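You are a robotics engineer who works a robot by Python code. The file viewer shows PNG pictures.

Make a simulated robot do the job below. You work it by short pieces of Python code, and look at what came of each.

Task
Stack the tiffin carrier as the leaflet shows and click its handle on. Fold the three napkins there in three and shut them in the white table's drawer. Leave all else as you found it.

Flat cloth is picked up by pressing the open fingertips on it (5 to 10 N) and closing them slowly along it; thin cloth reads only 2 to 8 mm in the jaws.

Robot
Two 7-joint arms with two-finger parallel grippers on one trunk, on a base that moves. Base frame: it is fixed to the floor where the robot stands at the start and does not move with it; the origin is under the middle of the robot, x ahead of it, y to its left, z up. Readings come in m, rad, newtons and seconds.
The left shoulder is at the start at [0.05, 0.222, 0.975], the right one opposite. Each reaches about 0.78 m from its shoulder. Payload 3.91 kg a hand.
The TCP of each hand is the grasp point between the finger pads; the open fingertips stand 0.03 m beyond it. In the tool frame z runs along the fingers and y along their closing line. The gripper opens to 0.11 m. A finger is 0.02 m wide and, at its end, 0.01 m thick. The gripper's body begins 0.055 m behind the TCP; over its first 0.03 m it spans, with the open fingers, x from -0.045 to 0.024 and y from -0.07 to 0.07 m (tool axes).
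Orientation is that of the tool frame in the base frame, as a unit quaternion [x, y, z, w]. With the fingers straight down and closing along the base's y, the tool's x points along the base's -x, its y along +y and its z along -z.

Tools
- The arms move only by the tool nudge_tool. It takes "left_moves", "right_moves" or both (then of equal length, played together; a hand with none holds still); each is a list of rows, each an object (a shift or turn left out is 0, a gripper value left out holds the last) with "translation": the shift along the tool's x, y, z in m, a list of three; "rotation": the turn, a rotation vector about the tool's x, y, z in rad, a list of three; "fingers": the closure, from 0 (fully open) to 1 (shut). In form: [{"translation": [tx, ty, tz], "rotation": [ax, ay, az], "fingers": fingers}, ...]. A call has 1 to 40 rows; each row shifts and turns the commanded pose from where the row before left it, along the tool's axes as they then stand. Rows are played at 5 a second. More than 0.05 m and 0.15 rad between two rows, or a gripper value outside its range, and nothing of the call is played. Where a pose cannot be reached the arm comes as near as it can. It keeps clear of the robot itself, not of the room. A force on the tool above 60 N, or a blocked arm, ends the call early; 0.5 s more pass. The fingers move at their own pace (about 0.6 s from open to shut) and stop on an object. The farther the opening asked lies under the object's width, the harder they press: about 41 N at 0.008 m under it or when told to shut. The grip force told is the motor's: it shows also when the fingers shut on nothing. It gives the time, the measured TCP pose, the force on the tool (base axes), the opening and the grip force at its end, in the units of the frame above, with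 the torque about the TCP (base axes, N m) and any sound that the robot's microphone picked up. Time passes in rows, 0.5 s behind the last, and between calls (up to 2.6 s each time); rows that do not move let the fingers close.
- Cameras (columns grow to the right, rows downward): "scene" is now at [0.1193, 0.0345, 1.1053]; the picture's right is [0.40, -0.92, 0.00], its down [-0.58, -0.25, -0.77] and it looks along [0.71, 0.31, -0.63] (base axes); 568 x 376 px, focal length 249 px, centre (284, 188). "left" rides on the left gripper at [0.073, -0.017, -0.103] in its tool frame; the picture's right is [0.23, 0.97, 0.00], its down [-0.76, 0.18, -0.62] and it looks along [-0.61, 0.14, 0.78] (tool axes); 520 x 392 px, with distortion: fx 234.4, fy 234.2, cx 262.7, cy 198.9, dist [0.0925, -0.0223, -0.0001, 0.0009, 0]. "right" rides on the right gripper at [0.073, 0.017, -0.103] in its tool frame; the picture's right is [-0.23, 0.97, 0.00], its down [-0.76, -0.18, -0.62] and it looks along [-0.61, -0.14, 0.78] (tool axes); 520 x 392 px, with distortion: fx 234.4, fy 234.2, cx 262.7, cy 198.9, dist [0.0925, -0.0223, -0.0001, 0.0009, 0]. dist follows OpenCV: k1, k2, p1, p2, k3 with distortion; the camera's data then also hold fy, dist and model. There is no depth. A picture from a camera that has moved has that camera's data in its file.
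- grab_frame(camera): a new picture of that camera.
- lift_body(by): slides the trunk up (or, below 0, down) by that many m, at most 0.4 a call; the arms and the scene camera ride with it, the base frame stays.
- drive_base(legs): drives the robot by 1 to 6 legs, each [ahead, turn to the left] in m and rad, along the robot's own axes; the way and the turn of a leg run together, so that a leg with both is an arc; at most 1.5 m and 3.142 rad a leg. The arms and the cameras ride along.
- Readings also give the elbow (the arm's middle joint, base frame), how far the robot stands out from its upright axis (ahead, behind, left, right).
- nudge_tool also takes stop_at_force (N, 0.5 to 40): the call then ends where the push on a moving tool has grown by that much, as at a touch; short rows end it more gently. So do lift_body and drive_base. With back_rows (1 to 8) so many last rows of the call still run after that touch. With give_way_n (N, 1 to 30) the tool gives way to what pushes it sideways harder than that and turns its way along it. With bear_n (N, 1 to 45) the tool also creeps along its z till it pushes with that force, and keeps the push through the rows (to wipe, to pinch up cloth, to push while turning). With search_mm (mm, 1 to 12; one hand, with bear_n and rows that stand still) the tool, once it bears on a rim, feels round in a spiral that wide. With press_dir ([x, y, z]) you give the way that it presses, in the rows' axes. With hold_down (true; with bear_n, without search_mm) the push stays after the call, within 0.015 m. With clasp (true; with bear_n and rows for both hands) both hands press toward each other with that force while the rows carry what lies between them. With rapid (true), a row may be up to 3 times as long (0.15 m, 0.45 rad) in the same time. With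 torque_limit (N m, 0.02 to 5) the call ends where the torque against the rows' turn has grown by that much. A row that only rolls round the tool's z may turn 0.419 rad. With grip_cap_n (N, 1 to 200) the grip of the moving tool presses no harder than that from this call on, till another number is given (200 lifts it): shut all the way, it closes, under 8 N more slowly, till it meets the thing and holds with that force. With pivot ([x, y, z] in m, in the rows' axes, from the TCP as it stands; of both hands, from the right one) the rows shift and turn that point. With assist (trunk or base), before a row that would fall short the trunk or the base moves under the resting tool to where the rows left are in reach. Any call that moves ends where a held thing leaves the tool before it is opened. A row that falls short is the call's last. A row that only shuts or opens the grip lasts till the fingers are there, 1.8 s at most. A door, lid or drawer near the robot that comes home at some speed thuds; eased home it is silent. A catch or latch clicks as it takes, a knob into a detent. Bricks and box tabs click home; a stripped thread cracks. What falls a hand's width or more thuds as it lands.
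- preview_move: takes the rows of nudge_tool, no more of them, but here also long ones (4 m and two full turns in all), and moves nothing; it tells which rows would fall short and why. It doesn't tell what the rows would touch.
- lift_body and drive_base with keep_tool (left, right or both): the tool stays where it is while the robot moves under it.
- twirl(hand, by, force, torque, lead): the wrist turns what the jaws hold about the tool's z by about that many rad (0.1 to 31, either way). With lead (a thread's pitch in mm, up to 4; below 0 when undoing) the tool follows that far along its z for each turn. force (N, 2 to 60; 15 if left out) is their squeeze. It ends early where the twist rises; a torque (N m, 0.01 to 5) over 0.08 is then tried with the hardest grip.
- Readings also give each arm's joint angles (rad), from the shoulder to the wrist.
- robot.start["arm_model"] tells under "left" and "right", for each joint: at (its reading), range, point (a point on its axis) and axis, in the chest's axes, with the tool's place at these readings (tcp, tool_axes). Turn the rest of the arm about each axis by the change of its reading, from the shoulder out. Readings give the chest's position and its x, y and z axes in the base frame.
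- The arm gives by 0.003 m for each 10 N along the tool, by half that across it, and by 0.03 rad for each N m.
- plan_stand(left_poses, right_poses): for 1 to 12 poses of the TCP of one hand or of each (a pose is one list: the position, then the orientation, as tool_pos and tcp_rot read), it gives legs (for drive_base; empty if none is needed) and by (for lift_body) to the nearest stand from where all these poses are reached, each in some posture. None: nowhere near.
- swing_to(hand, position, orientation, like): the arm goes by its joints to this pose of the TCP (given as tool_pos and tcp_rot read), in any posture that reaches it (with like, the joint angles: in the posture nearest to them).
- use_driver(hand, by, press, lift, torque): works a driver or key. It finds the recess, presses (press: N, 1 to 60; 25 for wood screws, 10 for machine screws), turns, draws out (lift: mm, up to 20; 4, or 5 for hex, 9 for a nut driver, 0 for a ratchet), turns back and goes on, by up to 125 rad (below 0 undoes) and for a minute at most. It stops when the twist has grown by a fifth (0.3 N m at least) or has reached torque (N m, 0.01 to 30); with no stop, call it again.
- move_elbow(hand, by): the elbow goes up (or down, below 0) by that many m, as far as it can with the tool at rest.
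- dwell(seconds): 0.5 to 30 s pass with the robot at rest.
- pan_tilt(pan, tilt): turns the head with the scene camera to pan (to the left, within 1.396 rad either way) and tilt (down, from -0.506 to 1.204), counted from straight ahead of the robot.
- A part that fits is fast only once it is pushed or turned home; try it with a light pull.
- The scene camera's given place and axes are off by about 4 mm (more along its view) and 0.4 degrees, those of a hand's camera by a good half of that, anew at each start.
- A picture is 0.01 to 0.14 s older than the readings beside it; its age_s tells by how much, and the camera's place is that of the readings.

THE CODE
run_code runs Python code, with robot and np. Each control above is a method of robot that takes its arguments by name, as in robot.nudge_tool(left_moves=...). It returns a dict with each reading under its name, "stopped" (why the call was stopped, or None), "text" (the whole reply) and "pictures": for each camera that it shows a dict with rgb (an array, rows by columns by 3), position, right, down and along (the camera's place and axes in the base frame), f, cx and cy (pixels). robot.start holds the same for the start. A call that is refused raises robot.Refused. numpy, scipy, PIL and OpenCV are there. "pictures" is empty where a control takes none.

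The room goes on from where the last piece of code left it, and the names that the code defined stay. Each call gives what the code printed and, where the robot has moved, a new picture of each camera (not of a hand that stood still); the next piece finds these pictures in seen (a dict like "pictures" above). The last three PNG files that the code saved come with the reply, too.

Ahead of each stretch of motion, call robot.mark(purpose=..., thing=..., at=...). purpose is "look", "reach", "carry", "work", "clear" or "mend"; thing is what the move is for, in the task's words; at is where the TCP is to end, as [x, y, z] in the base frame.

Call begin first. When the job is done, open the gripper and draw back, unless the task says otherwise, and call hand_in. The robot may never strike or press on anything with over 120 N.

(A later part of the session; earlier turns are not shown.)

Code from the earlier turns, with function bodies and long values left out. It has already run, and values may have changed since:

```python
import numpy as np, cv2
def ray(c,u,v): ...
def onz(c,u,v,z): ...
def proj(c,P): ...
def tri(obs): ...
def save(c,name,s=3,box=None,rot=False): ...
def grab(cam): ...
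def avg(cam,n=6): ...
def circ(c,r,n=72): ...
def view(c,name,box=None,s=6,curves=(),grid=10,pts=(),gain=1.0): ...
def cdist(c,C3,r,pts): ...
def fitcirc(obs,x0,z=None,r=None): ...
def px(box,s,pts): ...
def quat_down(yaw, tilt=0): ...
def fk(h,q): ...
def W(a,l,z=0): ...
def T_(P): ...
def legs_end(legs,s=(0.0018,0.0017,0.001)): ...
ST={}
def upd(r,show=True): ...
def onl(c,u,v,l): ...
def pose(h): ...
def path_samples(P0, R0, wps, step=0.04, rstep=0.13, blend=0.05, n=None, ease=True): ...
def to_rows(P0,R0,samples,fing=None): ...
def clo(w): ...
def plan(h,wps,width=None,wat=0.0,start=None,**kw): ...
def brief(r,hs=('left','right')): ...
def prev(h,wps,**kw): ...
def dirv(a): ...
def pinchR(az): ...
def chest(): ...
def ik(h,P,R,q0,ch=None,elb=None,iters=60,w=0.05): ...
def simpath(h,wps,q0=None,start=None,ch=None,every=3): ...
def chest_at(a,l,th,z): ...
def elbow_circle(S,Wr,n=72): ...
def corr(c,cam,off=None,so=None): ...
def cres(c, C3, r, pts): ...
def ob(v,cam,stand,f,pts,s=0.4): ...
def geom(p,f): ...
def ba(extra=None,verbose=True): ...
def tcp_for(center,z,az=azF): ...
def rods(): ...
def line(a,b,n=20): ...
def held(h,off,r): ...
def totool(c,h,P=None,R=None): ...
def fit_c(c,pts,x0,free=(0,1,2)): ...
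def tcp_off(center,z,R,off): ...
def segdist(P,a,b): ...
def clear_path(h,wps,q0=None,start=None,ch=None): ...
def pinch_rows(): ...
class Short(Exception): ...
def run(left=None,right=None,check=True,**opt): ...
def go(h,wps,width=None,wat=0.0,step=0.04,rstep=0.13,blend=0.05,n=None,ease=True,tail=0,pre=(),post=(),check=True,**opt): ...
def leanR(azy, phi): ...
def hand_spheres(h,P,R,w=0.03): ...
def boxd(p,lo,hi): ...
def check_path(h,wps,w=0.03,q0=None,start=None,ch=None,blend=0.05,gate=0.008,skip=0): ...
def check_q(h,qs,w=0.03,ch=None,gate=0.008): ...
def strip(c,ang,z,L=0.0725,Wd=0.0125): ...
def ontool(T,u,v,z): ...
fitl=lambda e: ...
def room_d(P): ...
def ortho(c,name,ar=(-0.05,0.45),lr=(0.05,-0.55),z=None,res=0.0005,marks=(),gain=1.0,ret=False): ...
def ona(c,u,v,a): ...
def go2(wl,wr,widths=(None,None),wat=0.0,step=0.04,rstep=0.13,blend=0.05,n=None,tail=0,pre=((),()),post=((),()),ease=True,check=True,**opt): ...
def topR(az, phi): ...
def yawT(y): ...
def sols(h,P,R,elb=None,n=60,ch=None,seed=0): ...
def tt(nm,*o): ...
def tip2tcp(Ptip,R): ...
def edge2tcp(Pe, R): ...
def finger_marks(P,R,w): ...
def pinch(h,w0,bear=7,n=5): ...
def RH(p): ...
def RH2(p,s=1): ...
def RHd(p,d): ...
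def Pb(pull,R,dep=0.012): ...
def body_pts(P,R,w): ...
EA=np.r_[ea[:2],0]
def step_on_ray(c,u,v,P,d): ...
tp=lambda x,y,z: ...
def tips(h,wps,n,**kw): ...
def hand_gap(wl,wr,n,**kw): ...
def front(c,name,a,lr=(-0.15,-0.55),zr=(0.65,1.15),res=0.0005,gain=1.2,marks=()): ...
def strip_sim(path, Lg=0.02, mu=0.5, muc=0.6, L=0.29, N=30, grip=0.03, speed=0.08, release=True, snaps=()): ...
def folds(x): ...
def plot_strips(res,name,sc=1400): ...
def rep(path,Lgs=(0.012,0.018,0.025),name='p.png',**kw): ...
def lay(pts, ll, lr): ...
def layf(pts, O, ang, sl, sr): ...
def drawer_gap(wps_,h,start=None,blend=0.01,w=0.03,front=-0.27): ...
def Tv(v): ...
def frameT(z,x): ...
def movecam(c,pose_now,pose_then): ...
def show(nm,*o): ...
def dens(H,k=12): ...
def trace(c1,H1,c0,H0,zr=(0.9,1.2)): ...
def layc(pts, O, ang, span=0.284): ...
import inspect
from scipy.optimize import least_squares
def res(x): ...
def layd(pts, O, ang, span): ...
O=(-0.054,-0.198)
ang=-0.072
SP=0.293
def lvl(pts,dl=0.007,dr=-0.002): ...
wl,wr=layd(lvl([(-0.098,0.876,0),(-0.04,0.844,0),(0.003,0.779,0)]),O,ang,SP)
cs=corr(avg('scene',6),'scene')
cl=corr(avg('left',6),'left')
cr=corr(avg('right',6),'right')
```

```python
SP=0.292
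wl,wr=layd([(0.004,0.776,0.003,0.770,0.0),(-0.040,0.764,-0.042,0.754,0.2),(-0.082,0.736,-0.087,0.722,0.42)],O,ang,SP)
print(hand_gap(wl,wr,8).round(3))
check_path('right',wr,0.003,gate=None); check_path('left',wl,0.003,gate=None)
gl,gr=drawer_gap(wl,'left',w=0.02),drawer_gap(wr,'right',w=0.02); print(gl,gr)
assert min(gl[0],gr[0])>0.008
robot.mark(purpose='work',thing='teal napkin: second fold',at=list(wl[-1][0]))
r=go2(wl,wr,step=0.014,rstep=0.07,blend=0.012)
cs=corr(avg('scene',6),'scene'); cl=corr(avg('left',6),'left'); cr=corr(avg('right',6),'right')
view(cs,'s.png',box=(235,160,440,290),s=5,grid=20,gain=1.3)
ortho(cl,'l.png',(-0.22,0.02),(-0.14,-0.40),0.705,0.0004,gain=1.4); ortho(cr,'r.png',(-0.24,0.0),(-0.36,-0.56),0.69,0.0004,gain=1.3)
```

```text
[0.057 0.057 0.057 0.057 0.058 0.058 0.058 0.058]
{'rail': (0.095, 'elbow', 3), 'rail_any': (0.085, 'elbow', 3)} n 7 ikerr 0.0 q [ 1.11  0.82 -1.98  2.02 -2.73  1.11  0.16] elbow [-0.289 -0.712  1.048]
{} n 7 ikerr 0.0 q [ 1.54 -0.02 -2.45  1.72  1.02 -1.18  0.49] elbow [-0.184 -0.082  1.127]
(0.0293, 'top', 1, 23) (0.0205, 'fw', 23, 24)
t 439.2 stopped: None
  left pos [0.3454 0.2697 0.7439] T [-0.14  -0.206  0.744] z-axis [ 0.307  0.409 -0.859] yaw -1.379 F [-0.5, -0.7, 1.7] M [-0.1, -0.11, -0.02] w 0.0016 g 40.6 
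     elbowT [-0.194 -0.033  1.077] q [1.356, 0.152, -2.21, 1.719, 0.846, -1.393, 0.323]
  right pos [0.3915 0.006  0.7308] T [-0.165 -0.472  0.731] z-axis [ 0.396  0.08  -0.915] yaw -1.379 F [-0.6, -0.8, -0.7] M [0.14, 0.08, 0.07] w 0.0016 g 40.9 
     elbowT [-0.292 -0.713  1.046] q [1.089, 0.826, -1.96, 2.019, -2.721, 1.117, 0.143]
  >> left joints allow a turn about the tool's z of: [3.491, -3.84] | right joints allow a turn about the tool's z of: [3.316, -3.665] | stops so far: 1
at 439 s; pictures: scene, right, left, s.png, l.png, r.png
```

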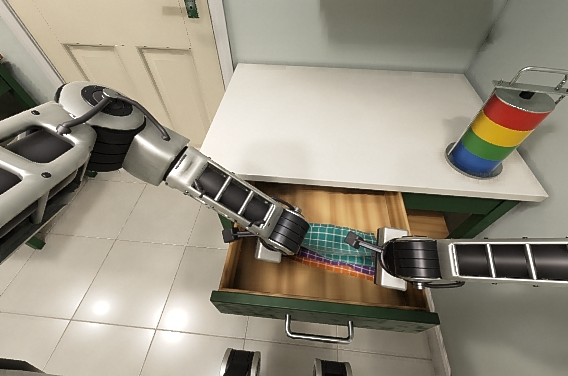

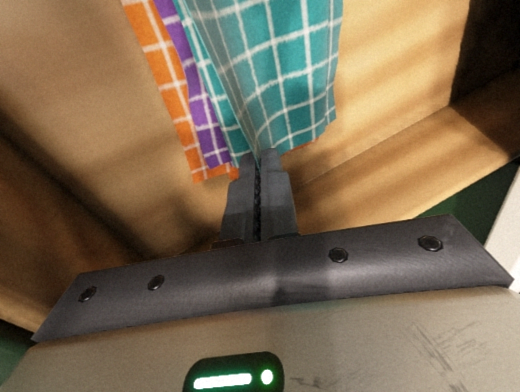

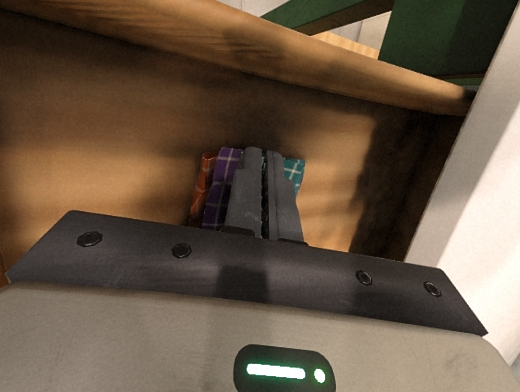

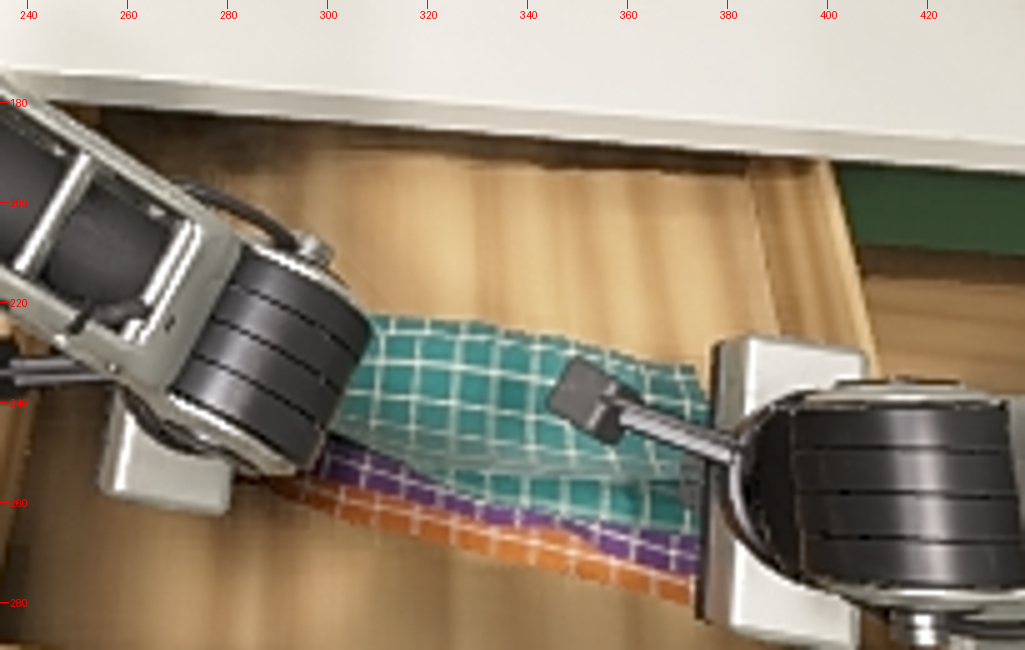

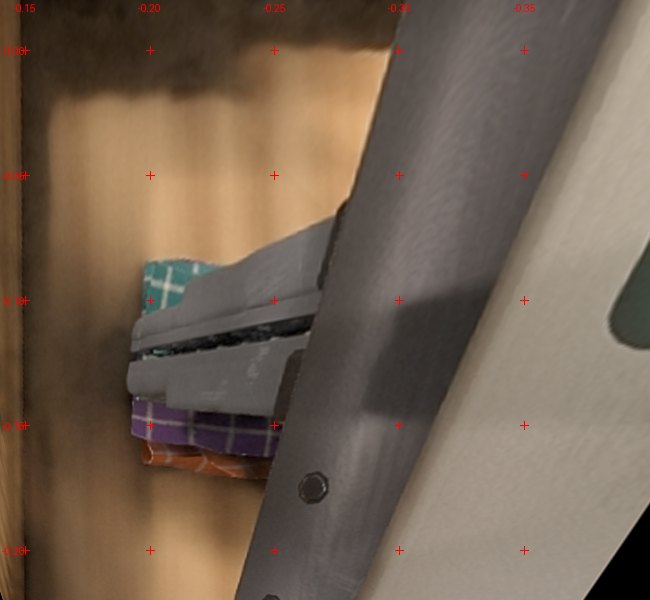

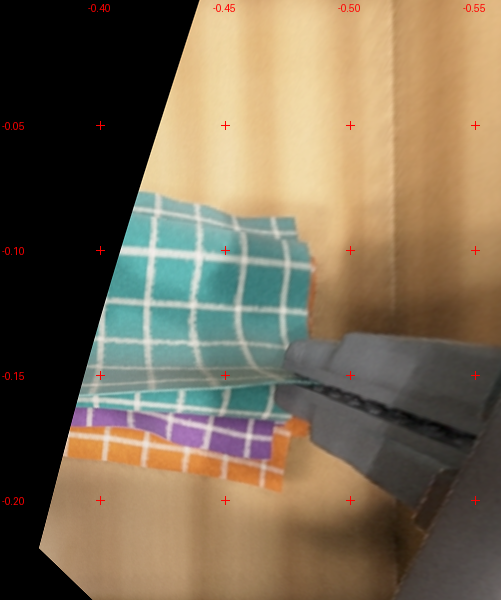

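```python
b=(-0.082,0.736,-0.087,0.722)
pts=[(b[0]+dv,b[1]+dz,b[2]+dv,b[3]+dz,t) for dv,dz,t in [(-0.004,0.004,0.3),(-0.016,0.014,0.16),(-0.025,0.03,0.08),(-0.028,0.07,0.08)]]
wl,wr=layd(pts,O,ang,SP)
wl.append((W(-0.16,-0.13,0.88),wl[-1][1])); wr.append((W(-0.20,-0.485,0.87),wr[-1][1]))
check_path('right',wr,0.02,gate=None); check_path('left',wl,0.02,gate=None)
gl,gr=drawer_gap(wl,'left',w=0.02),drawer_gap(wr,'right',w=0.02); print(gl,gr)
assert min(gl[0],gr[0])>0.008
op=[{'fingers':clo(0.02)},{}]
robot.mark(purpose='clear',thing='teal napkin',at=list(wl[-1][0]))
r=go2(wl,wr,step=0.022,rstep=0.08,blend=0.012,pre=(op,op))
cs=corr(avg('scene',6),'scene'); cl=corr(avg('left',6),'left'); cr=corr(avg('right',6),'right')
view(cs,'s.png',box=(235,180,440,310),s=5,grid=20,gain=1.3)
ortho(cs,'o.png',(-0.24,0.0),(-0.15,-0.55),0.70,0.0004,gain=1.3); ortho(cr,'r.png',(-0.24,0.0),(-0.36,-0.56),0.69,0.0004,gain=1.3)
```

```text
{'wall': (0.096, 'elbow', 10), 'rail': (0.038, 'elbow', 10), 'rail_any': (0.029, 'elbow', 10)} n 11 ikerr 0.0 q [ 1.47  1.01 -1.83  2.28 -1.93  1.33 -0.17] elbow [-0.306 -0.749  1.129]
{} n 12 ikerr 0.0 q [ 1.68  0.52 -2.03  2.04  1.35 -1.51 -0.09] elbow [-0.214  0.069  1.173]
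(0.0479, 'fw', 0, 38) (0.023, 'fw', 0, 33)
t 442.6 stopped: None
  left pos [0.306  0.337  0.8805] T [-0.161 -0.13   0.88 ] z-axis [ 0.017  0.354 -0.935] yaw -1.382 F [-0.1, -2.0, -2.2] M [0.38, 0.0, -0.07] w 0.0199 g 0.1 
     elbowT [-0.214  0.07   1.171] q [1.674, 0.52, -2.019, 2.044, 1.342, -1.517, -0.08]
  right pos [ 0.3601 -0.0153  0.8699] T [-0.201 -0.485  0.87 ] z-axis [ 0.084  0.014 -0.996] yaw -1.378 F [-1.3, -1.4, -0.3] M [0.23, -0.09, -0.22] w 0.0199 g 0.1 
     elbowT [-0.305 -0.748  1.131] q [1.482, 1.005, -1.85, 2.285, -1.93, 1.328, -0.159]
  >> left joints allow a turn about the tool's z of: [2.967, -3.142] | right joints allow a turn about the tool's z of: [3.142, -2.967] | stops so far: 1
at 443 s; pictures: scene, right, left, s.png, o.png, r.png
```

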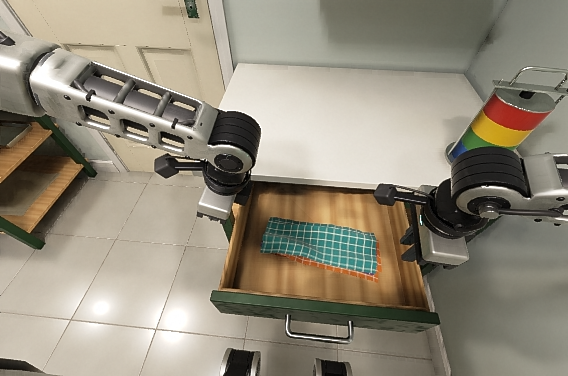

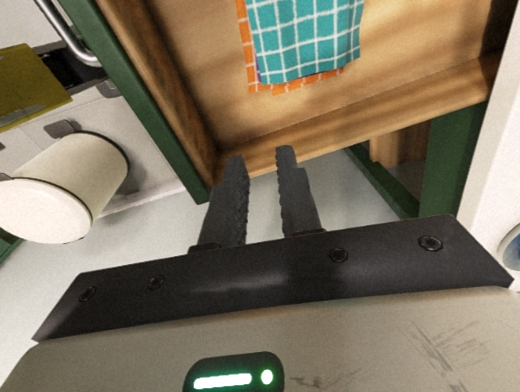

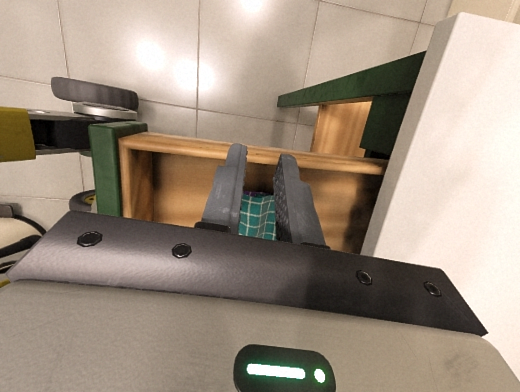

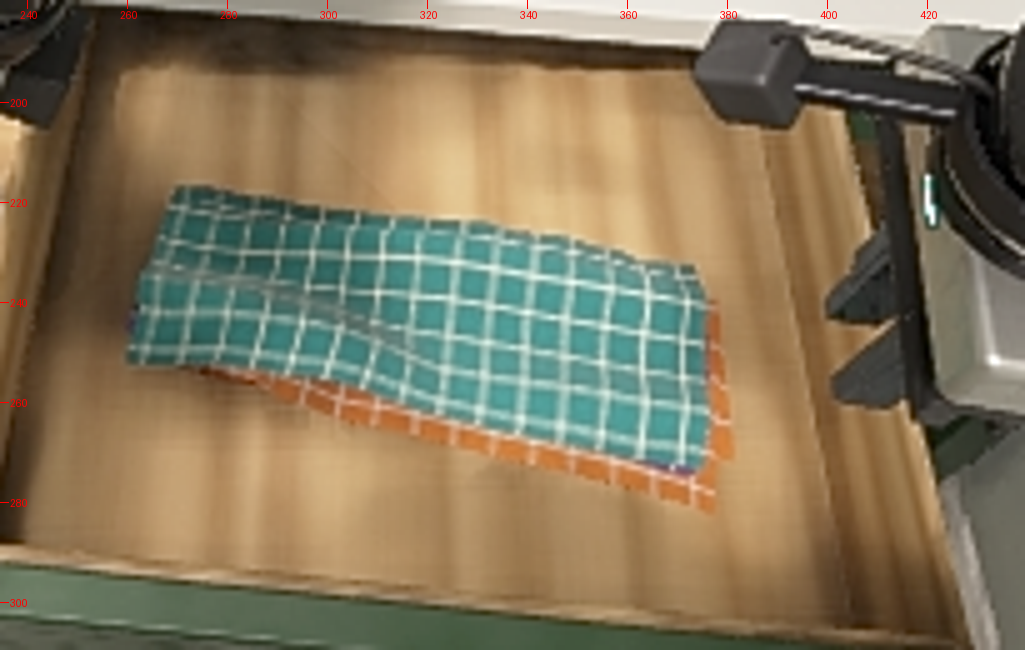

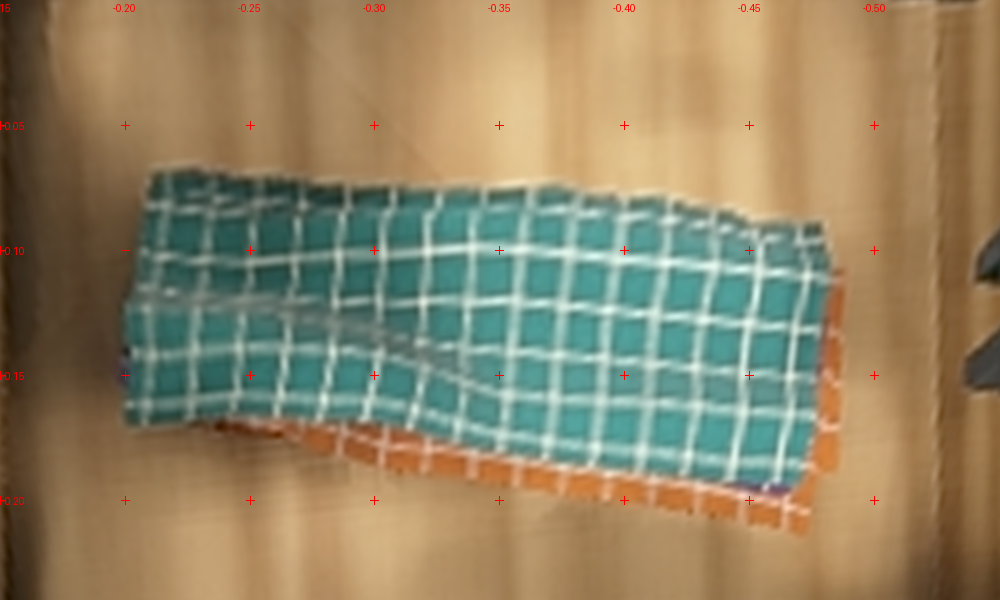

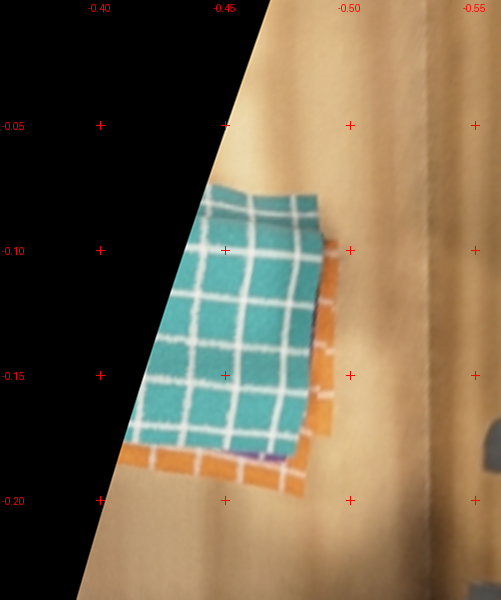

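```python
cl=corr(avg('left',10),'left'); cs=corr(avg('scene',10),'scene'); cr=corr(avg('right',10),'right')
view(cl,'l.png',box=(225,175,290,245),s=13,grid=5,gain=1.4)
view(cs,'s.png',box=(252,208,322,264),s=14,grid=5,gain=1.5)
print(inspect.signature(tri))
```

```text
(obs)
at 443 s; pictures: l.png, s.png
```

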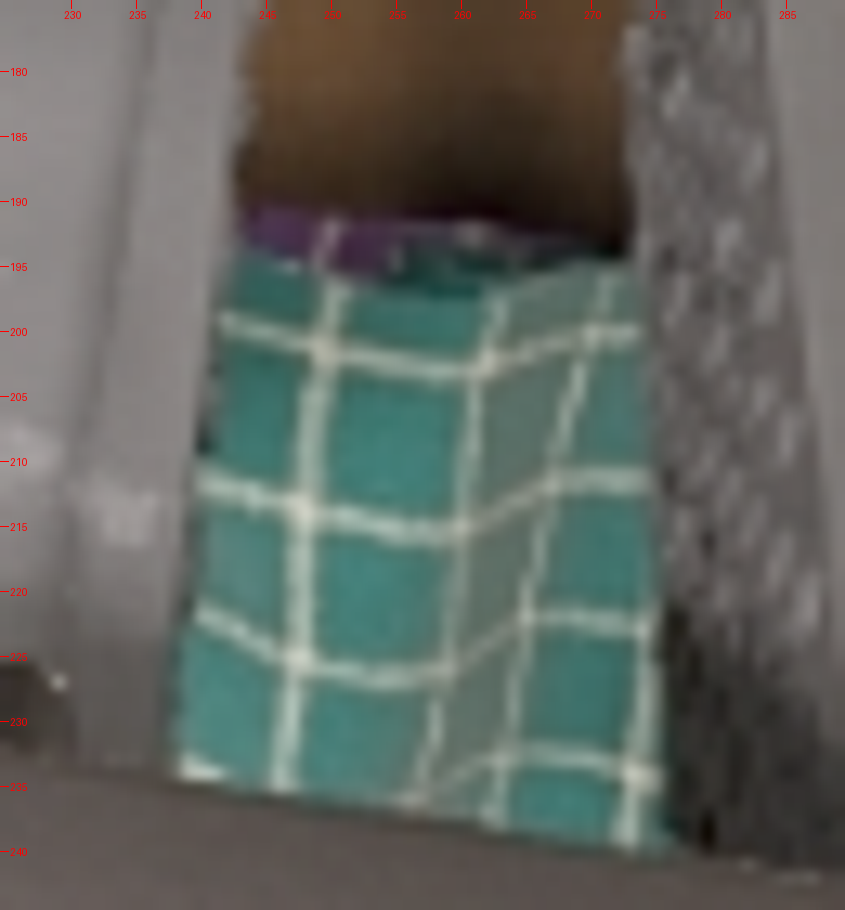

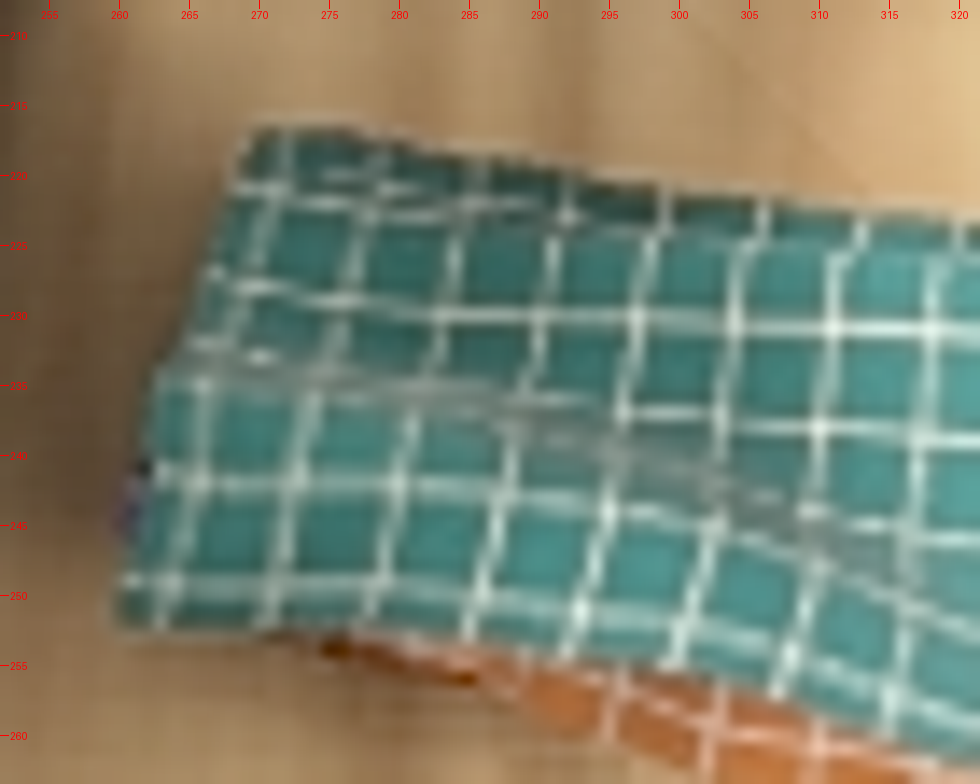

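```python
def tri2(c1,u1,c2,u2):
    s=least_squares(lambda x:np.r_[proj(c1,x)[0]-u1,proj(c2,x)[0]-u2],W(-0.12,-0.23,0.7)); return T_(s.x).round(3),round(s.cost,2)
for nm,a_,b_ in [('k1',(265.3,241.8),(249.5,201.4)),('k2',(266.3,234.7),(261.8,202.6)),('k3',(268,232.7),(270,200.3)),
                 ('k1 j1',(272.5,241.8),(248,213.7)),('k2 j1',(274,235.5),(260,215.3)),('k1 j2',(280,242.2),(247.5,225.2)),('k2 j2',(281,236.8),(258.5,226)),('k4 j2',(283.3,230),(274,222.6))]:
    print(nm,tri2(cs,a_,cl,b_))
print(ST.keys())
```

```text
k1 (array([-0.138, -0.208,  0.692]), np.float64(0.03))
k2 (array([-0.121, -0.208,  0.694]), np.float64(0.21))
k3 (array([-0.105, -0.209,  0.677]), np.float64(0.09))
k1 j1 (array([-0.139, -0.226,  0.695]), np.float64(0.14))
k2 j1 (array([-0.121, -0.228,  0.694]), np.float64(0.14))
k1 j2 (array([-0.137, -0.245,  0.693]), np.float64(0.09))
k2 j2 (array([-0.12 , -0.246,  0.691]), np.float64(0.01))
k4 j2 (array([-0.091, -0.248,  0.672]), np.float64(0.31))
dict_keys(['stopped', 'time_s', 'left_tool_pos', 'left_tcp_rot', 'left_contact_force', 'left_ft_torque', 'left_width', 'left_grasp_force', 'left_joint angles', 'left_elbow', 'right_tool_pos', 'right_tcp_rot', 'right_contact_force', 'right_ft_torque', 'right_width', 'right_grasp_force', 'right_joint angles', 'right_elbow', 'trunk travel left (down, up)', 'robot x, y, heading', 'stands out', 'chest position', 'chest axes', 'head pan, tilt', "right joints allow a turn about the tool's z of", 'left_mean force', 'right_mean force', 'stopped in row 7 (right hand)', 'stopped in row 8 (right hand)', 'right hand out of reach, approached as far as the arm can', 'the right forearm leant on something, up to 22 N', 'stops so far', 'stopped in row 13 (right hand)', 'the right forearm leant on something, up to 17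 N', 'stopped in row 6 (right hand)', 'stopped in row 10 (right hand)', 'heard', 'stopped in row 9 (right hand)', "left joints allow a turn about the tool's z of", 'stopped in row 8 (left hand)', 'stopped in row 6 (left hand)'])
at 443 s; pictures: none, as the robot has not moved
```

```python
for k in ST:
    if 'leant' in k or 'stopped in row 13' in k or k=='stops so far': print(k,':',ST[k])
bar=[W(-0.335,l_,0.697) for l_ in (-0.29,-0.342,-0.39)]
view(cs,'s.png',box=(270,295,370,355),s=9,grid=10,pts=bar)
R1=RHd(1.42,0); R2=RHd(1.0,-0.15); R3=RHd(0.5,-0.25)
Pg=Pb(0.335,R1,0.011)
wr=[(W(-0.315,-0.365,0.835),R1),(Pg-0.07*R1.apply([0,0,1]),R1),(Pg,R1)]
Pl,Rl=pose('left'); wl=[(W(-0.20,-0.02,0.90),Rl)]
q1=check_path('right',wr,0.034,gate=None); check_path('left',wl,0.11,gate=None)
print(hand_gap(wl,wr,12).round(3))
n=12
rr=plan('right',wr,0.034,n=n,step=0.03,blend=0.03); ll=plan('left',wl,0.11,n=n)
print(robot.preview_move(left_moves=ll,right_moves=rr)['text'])
wp=[(Pb(0.22,R2,0.011),R2),(Pb(0.13,R3,0.011),R3),(Pb(0.0,R3,0.011),R3)]
check_path('right',wp,0.011,q0=q1,start=(Pg,R1),gate=None)
print(robot.preview_move(right_moves=rr+plan('right',wp,start=(Pg,R1),step=0.03))['text'])
# clearance of the hand to the drawer's front panel on the way in
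def panel_gap(P,R,w,pull):
    best=9
    pts=[(x,y,z) for x in (-0.045,0.024) for y in np.linspace(-0.07,0.07,15) for z in (-0.055,-0.085)]+[(x,s*(w/2+t),z) for x in(-0.01,0.01) for s in(-1,1) for t,z in((0.01,0.03),(0.012,0.01),(0.018,-0.01),(0.022,-0.03),(0.025,-0.055))]
    for p in pts:
        a,l,z=T_(P+R.apply(p)); da=max(0.038-pull-a,a-(0.06-pull),0); dz=max(z-0.753,0.64-z,0); best=min(best,np.hypot(da,dz))
    return best
P0,R0=pose('right'); print([round(panel_gap(p,r_,0.034,0.335),3) for p,r_ in path_samples(P0,R0,wr,n=14,step=0.03,blend=0.03)[0]])
print([round(panel_gap(p,r_,0.011,-T_(p+0.011*r_.apply([0,0,1]))[0]),3) for p,r_ in path_samples(Pg,R1,wp,step=0.03)[0]])
```

```text
the right forearm leant on something, up to 22 N : 
stops so far : 1
stopped in row 13 (right hand) : the arm was blocked (forearm on something outside); the commanded pose is now the measured one
the right forearm leant on something, up to 17 N : 
{'rail': (0.042, 'elbow', 0), 'rail_any': (0.033, 'elbow', 0)} n 17 ikerr 0.0 q [ 0.99  0.33 -2.15  2.1  -2.6   1.38  0.53] elbow [-0.246 -0.589  0.985]
{} n 7 ikerr 0.0 q [ 1.81  0.97 -2.14  2.32  1.22 -1.52 -0.25] elbow [-0.3    0.172  1.184]
[0.134 0.129 0.126 0.126 0.125 0.121 0.123 0.131 0.144 0.159 0.178 0.188]
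every row is in reach
{} n 19 ikerr 0.0 q [ 1.15 -0.11 -2.46  1.08 -2.8   1.27  0.75] elbow [-0.217 -0.463  1.018]
every row is in reach
[np.float64(0.092), np.float64(0.081), np.float64(0.073), np.float64(0.067), np.float64(0.062), np.float64(0.058), np.float64(0.058), np.float64(0.046), np.float64(0.029), np.float64(0.014), np.float64(0.015), np.float64(0.013), np.float64(0.007), np.float64(0.006)]
[np.float64(0.017), np.float64(0.017), np.float64(0.016), np.float64(0.014), np.float64(0.013), np.float64(0.012), np.float64(0.012), np.float64(0.012), np.float64(0.012), np.float64(0.012), np.float64(0.012), np.float64(0.012), np.float64(0.012)]
at 443 s; pictures: scene, s.png
```

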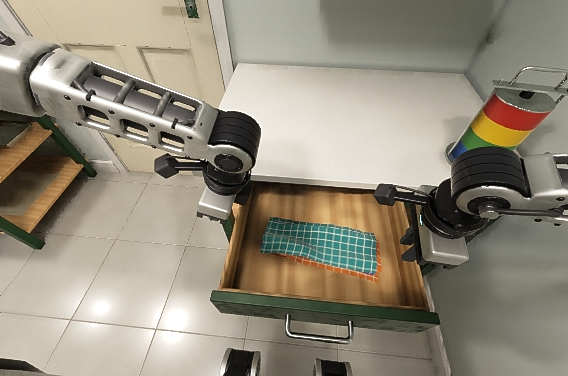

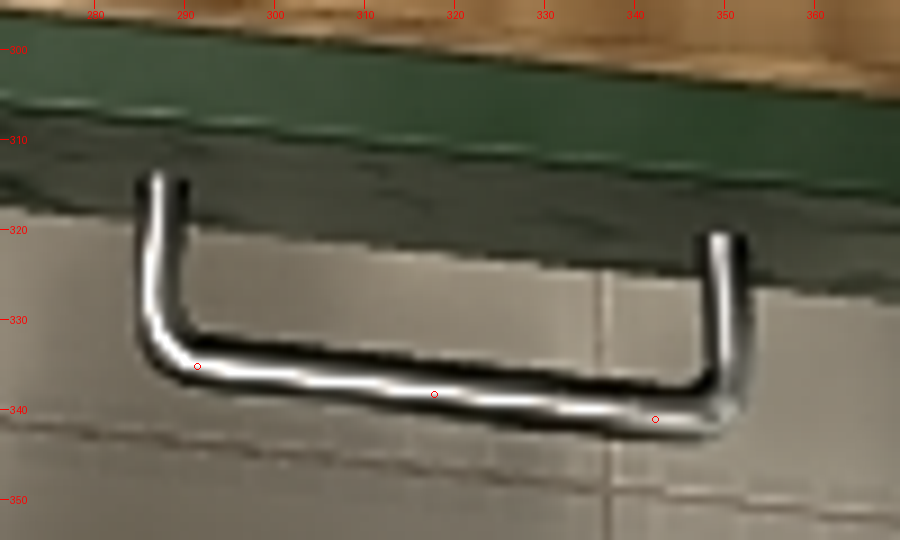

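```python
robot.mark(purpose='reach',thing="the white table's drawer handle",at=list(Pg))
r=go2(wl,wr,widths=(0.11,0.031),step=0.03,blend=0.03,n=13)
cr=corr(avg('right',4),'right'); cs=corr(avg('scene',4),'scene')
view(cr,'r.png',box=(160,90,380,260),s=4,grid=20,gain=1.3,pts=bar)
```

```text
t 445.6 stopped: None
  left pos [0.2391 0.4338 0.9   ] T [-0.2  -0.02  0.9 ] z-axis [ 0.01   0.35  -0.937] yaw -1.381 F [-2.0, -0.9, 0.9] M [0.06, -0.23, -0.08] w 0.1096 g 0.0 
     elbowT [-0.301  0.173  1.183] q [1.805, 0.969, -2.138, 2.314, 1.234, -1.52, -0.26]
  right pos [0.1917 0.0871 0.7063] T [-0.337 -0.342  0.706] z-axis [ 0.143  0.039 -0.989] yaw -1.302 F [-1.1, -1.7, 0.3] M [0.14, 0.03, 0.04] w 0.0308 g 0.0 
     elbowT [-0.246 -0.589  0.984] q [0.988, 0.335, -2.143, 2.098, -2.601, 1.379, 0.52]
  >> left joints allow a turn about the tool's z of: [2.793, -3.316] | right joints allow a turn about the tool's z of: [2.967, -0.873] | stops so far: 1
at 446 s; pictures: scene, right, left, r.png
```

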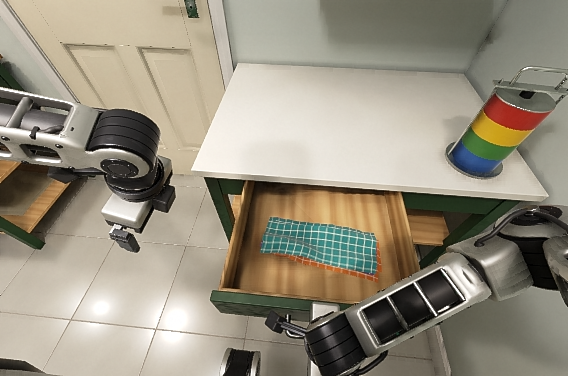

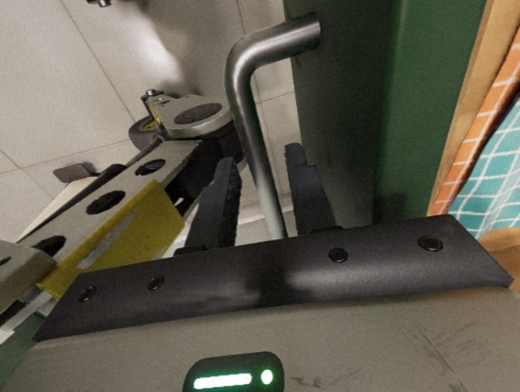

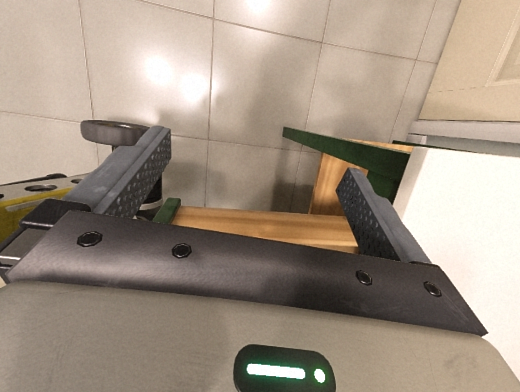

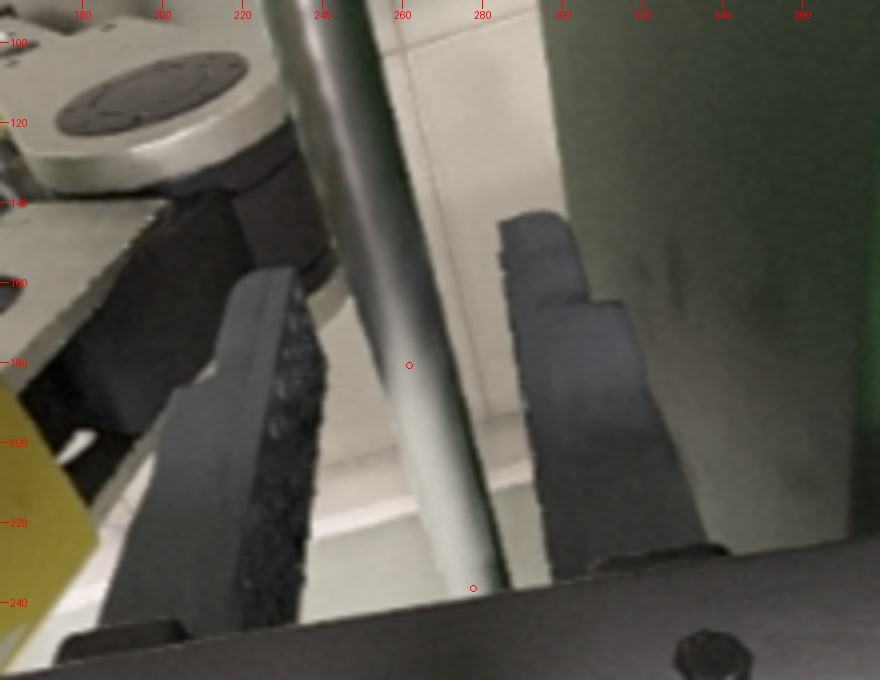

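```python
wp=[(Pb(0.22,R2,0.011),R2),(Pb(0.13,R3,0.011),R3),(Pb(0.03,R3,0.011),R3)]
robot.mark(purpose='work',thing="the white table's drawer: shut it",at=list(Pb(0.0,R3,0.011)))
r=go('right',wp,step=0.02,rstep=0.09,blend=0.02,pre=[{'fingers':1.0},{},{}],grip_cap_n=18)
cr=corr(avg('right',4),'right'); cs=corr(avg('scene',4),'scene')
view(cs,'s.png',box=(180,130,460,280),s=4,grid=20,gain=1.3)
```

```text
t 451.6 stopped: None
  right pos [0.4721 0.1671 0.6999] T [-0.045 -0.338  0.7  ] z-axis [ 0.882 -0.018 -0.471] yaw -1.295 F [-8.7, -0.3, -0.8] M [-0.03, 0.05, 0.32] w 0.0121 g 15.5 
     elbowT [-0.217 -0.47   1.015] q [1.145, -0.082, -2.44, 1.22, -2.829, 1.388, 0.775]
  >> right joints allow a turn about the tool's z of: [2.269, -3.84] | stops so far: 1
at 452 s; pictures: scene, right, s.png
```

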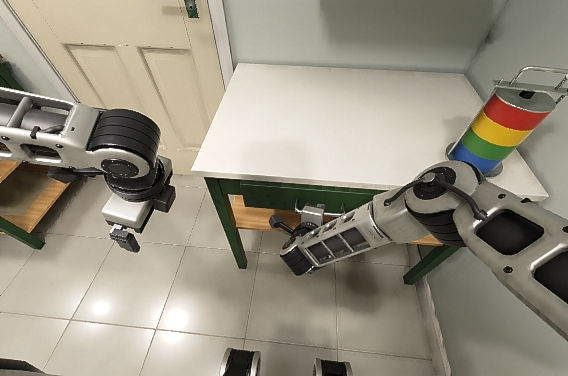

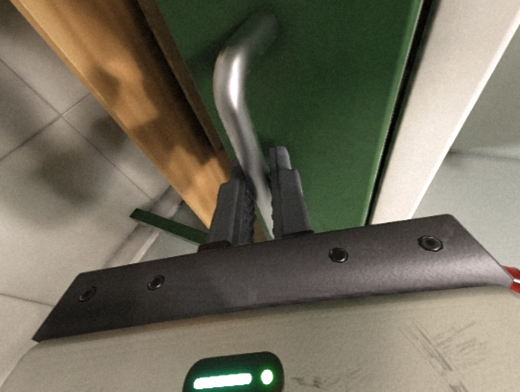

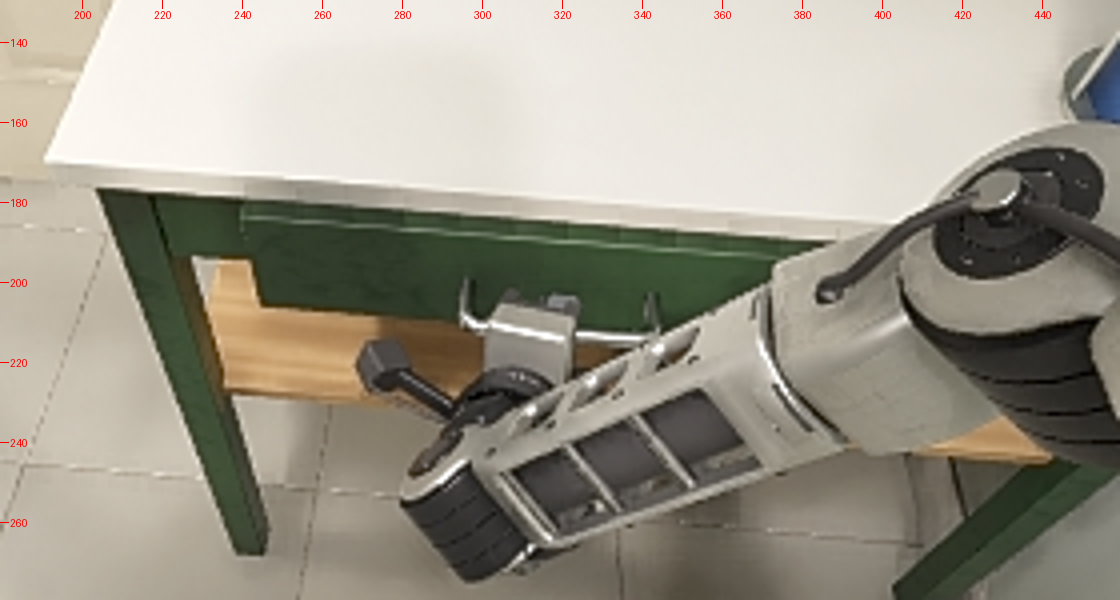

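```python
P,R=pose('right')
d=R.inv().apply(EA*0.004)
rows=[{'translation':list(d)} for _ in range(11)]
r=run(right=rows,stop_at_force=8)
cr=corr(avg('right',4),'right'); cs=corr(avg('scene',4),'scene')
view(cs,'s.png',box=(180,130,460,280),s=4,grid=20,gain=1.3)
```

```text
t 454.6 stopped: stopped in row 11 (right hand): the force on the tool changed by as much as was asked; the commanded pose now lies on the row's line, as far along as the tool got
  right pos [0.5115 0.178  0.6998] T [-0.004 -0.338  0.7  ] z-axis [ 0.883 -0.019 -0.469] yaw -1.293 F [-2.9, -1.8, 2.1] M [-0.01, 0.03, 0.3] w 0.0121 g 15.7 
     elbowT [-0.218 -0.464  1.014] q [1.136, -0.103, -2.424, 1.051, -2.81, 1.253, 0.705]
  >> right joints allow a turn about the tool's z of: [2.269, -3.665] | heard: thud | stops so far: 1 | stopped in row 11 (right hand): the force on the tool changed by as much as was asked; the commanded pose now lies on the row's line, as far along as the tool got
at 455 s; pictures: scene, right, s.png
```

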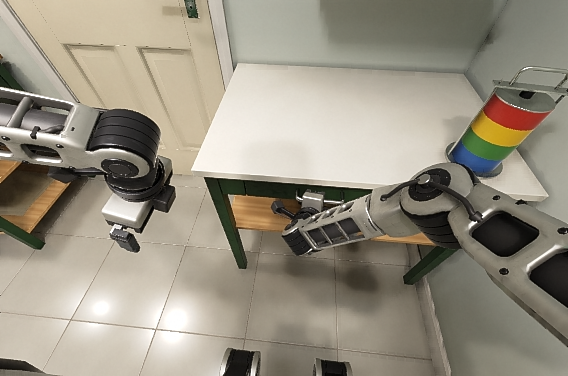

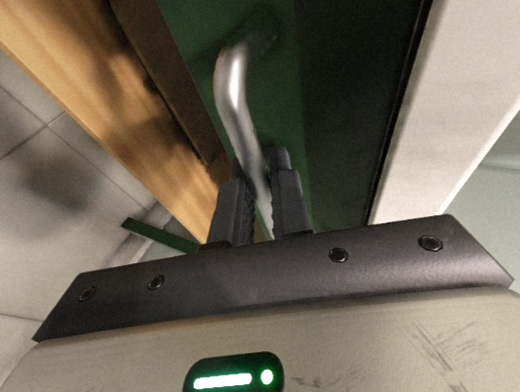

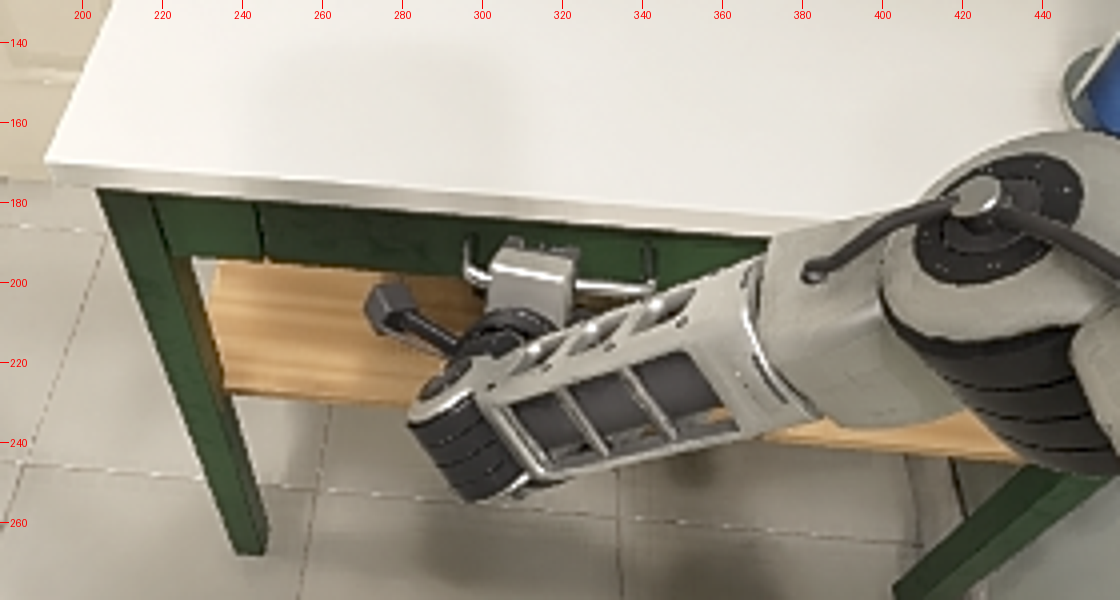

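```python
P,R=pose('right')
Rf=RHd(1.0,-0.15)
wp=[(P-0.05*R.apply([0,0,1]),R),(W(-0.13,-0.37,0.76),RHd(0.75,-0.2)),(W(-0.21,-0.43,0.80),Rf)]
check_path('right',wp,0.03,skip=2)
rows=[{'fingers':clo(0.026)},{}]+plan('right',wp,0.11,wat=0.4,step=0.03,blend=0.02)
robot.mark(purpose='clear',thing="the white table's drawer handle",at=list(wp[-1][0]))
r=run(right=rows)
cs=corr(avg('scene',8),'scene')
view(cs,'s.png',box=(180,50,568,290),s=3,grid=20,gain=1.2,pts=[W(0.0,l_,0.697) for l_ in (-0.29,-0.342,-0.39)])
```

```text
{} n 14 ikerr 0.0 q [ 1.53  0.39 -2.42  2.29 -2.64  1.46  0.74] elbow [-0.2   -0.608  1.126]
t 457.7 stopped: None
  right pos [0.3377 0.0351 0.8002] T [-0.209 -0.43   0.8  ] z-axis [ 0.554 -0.003 -0.833] yaw -1.303 F [-0.6, -1.5, -1.0] M [0.35, -0.01, 0.18] w 0.1096 g 0.0 
     elbowT [-0.199 -0.608  1.127] q [1.541, 0.391, -2.421, 2.297, -2.635, 1.454, 0.738]
  >> right joints allow a turn about the tool's z of: [2.793, -3.84] | stops so far: 1
at 458 s; pictures: scene, right, s.png
```

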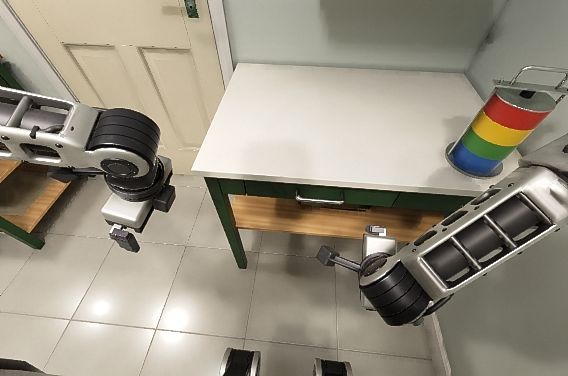

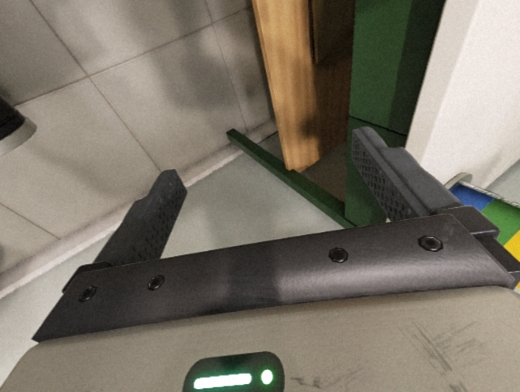

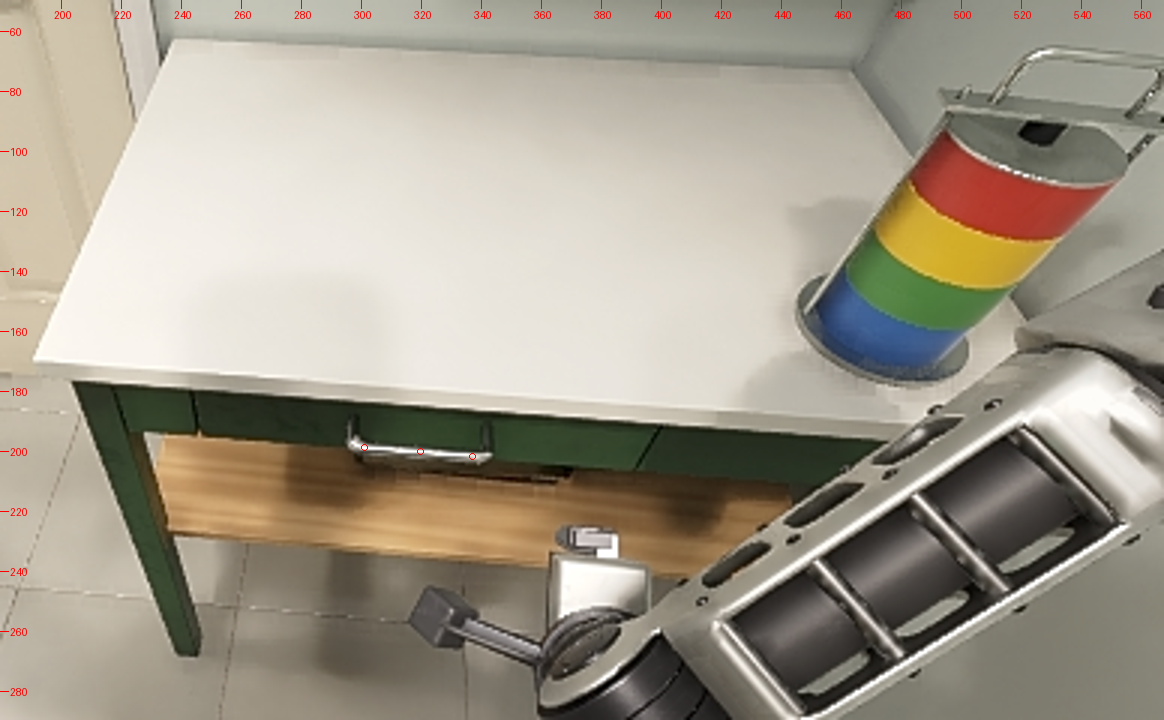

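```python
c0=robot.start['pictures']['scene']
view(c0,'s0.png',s=2,grid=0); view(cs,'s1.png',s=2,grid=0)
view(cs,'s2.png',box=(430,50,568,190),s=6,grid=0,gain=1.2)
```

```text
at 458 s; pictures: s0.png, s1.png, s2.png
```

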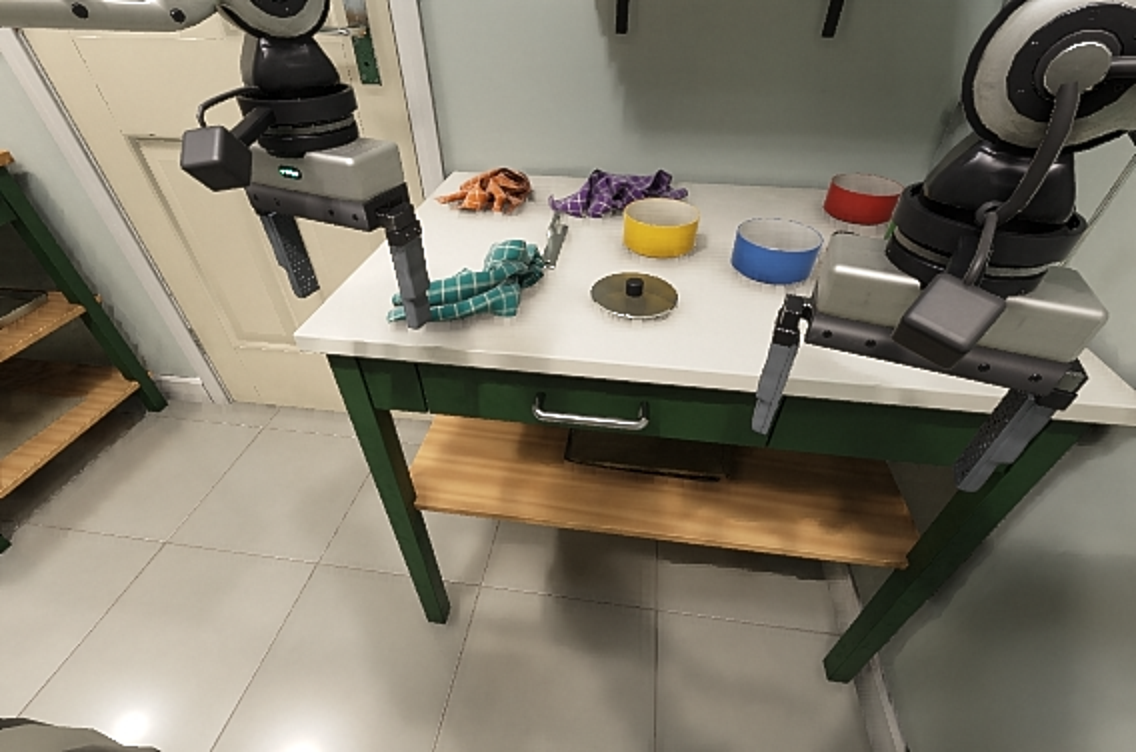

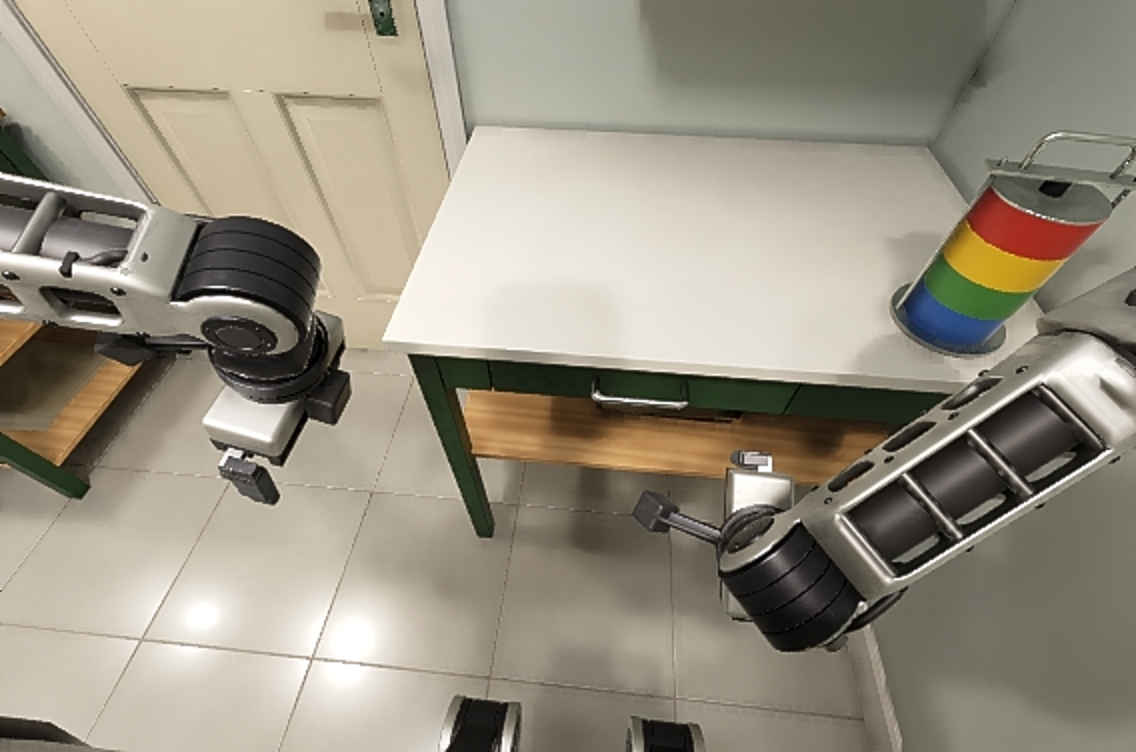

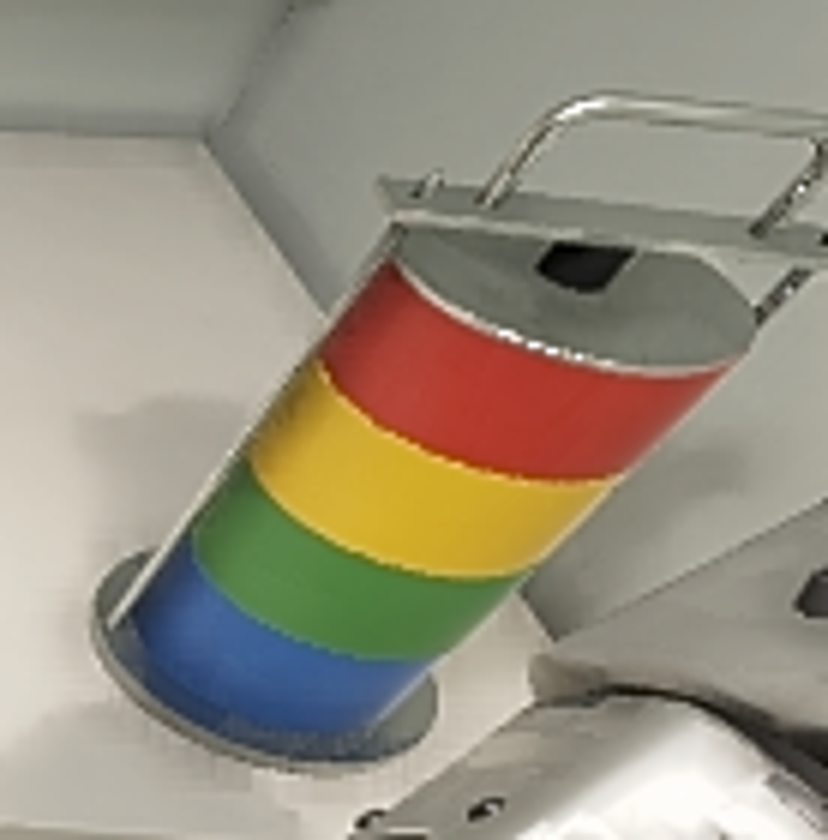

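Request:
hand_in()

```text
Handed in.
```

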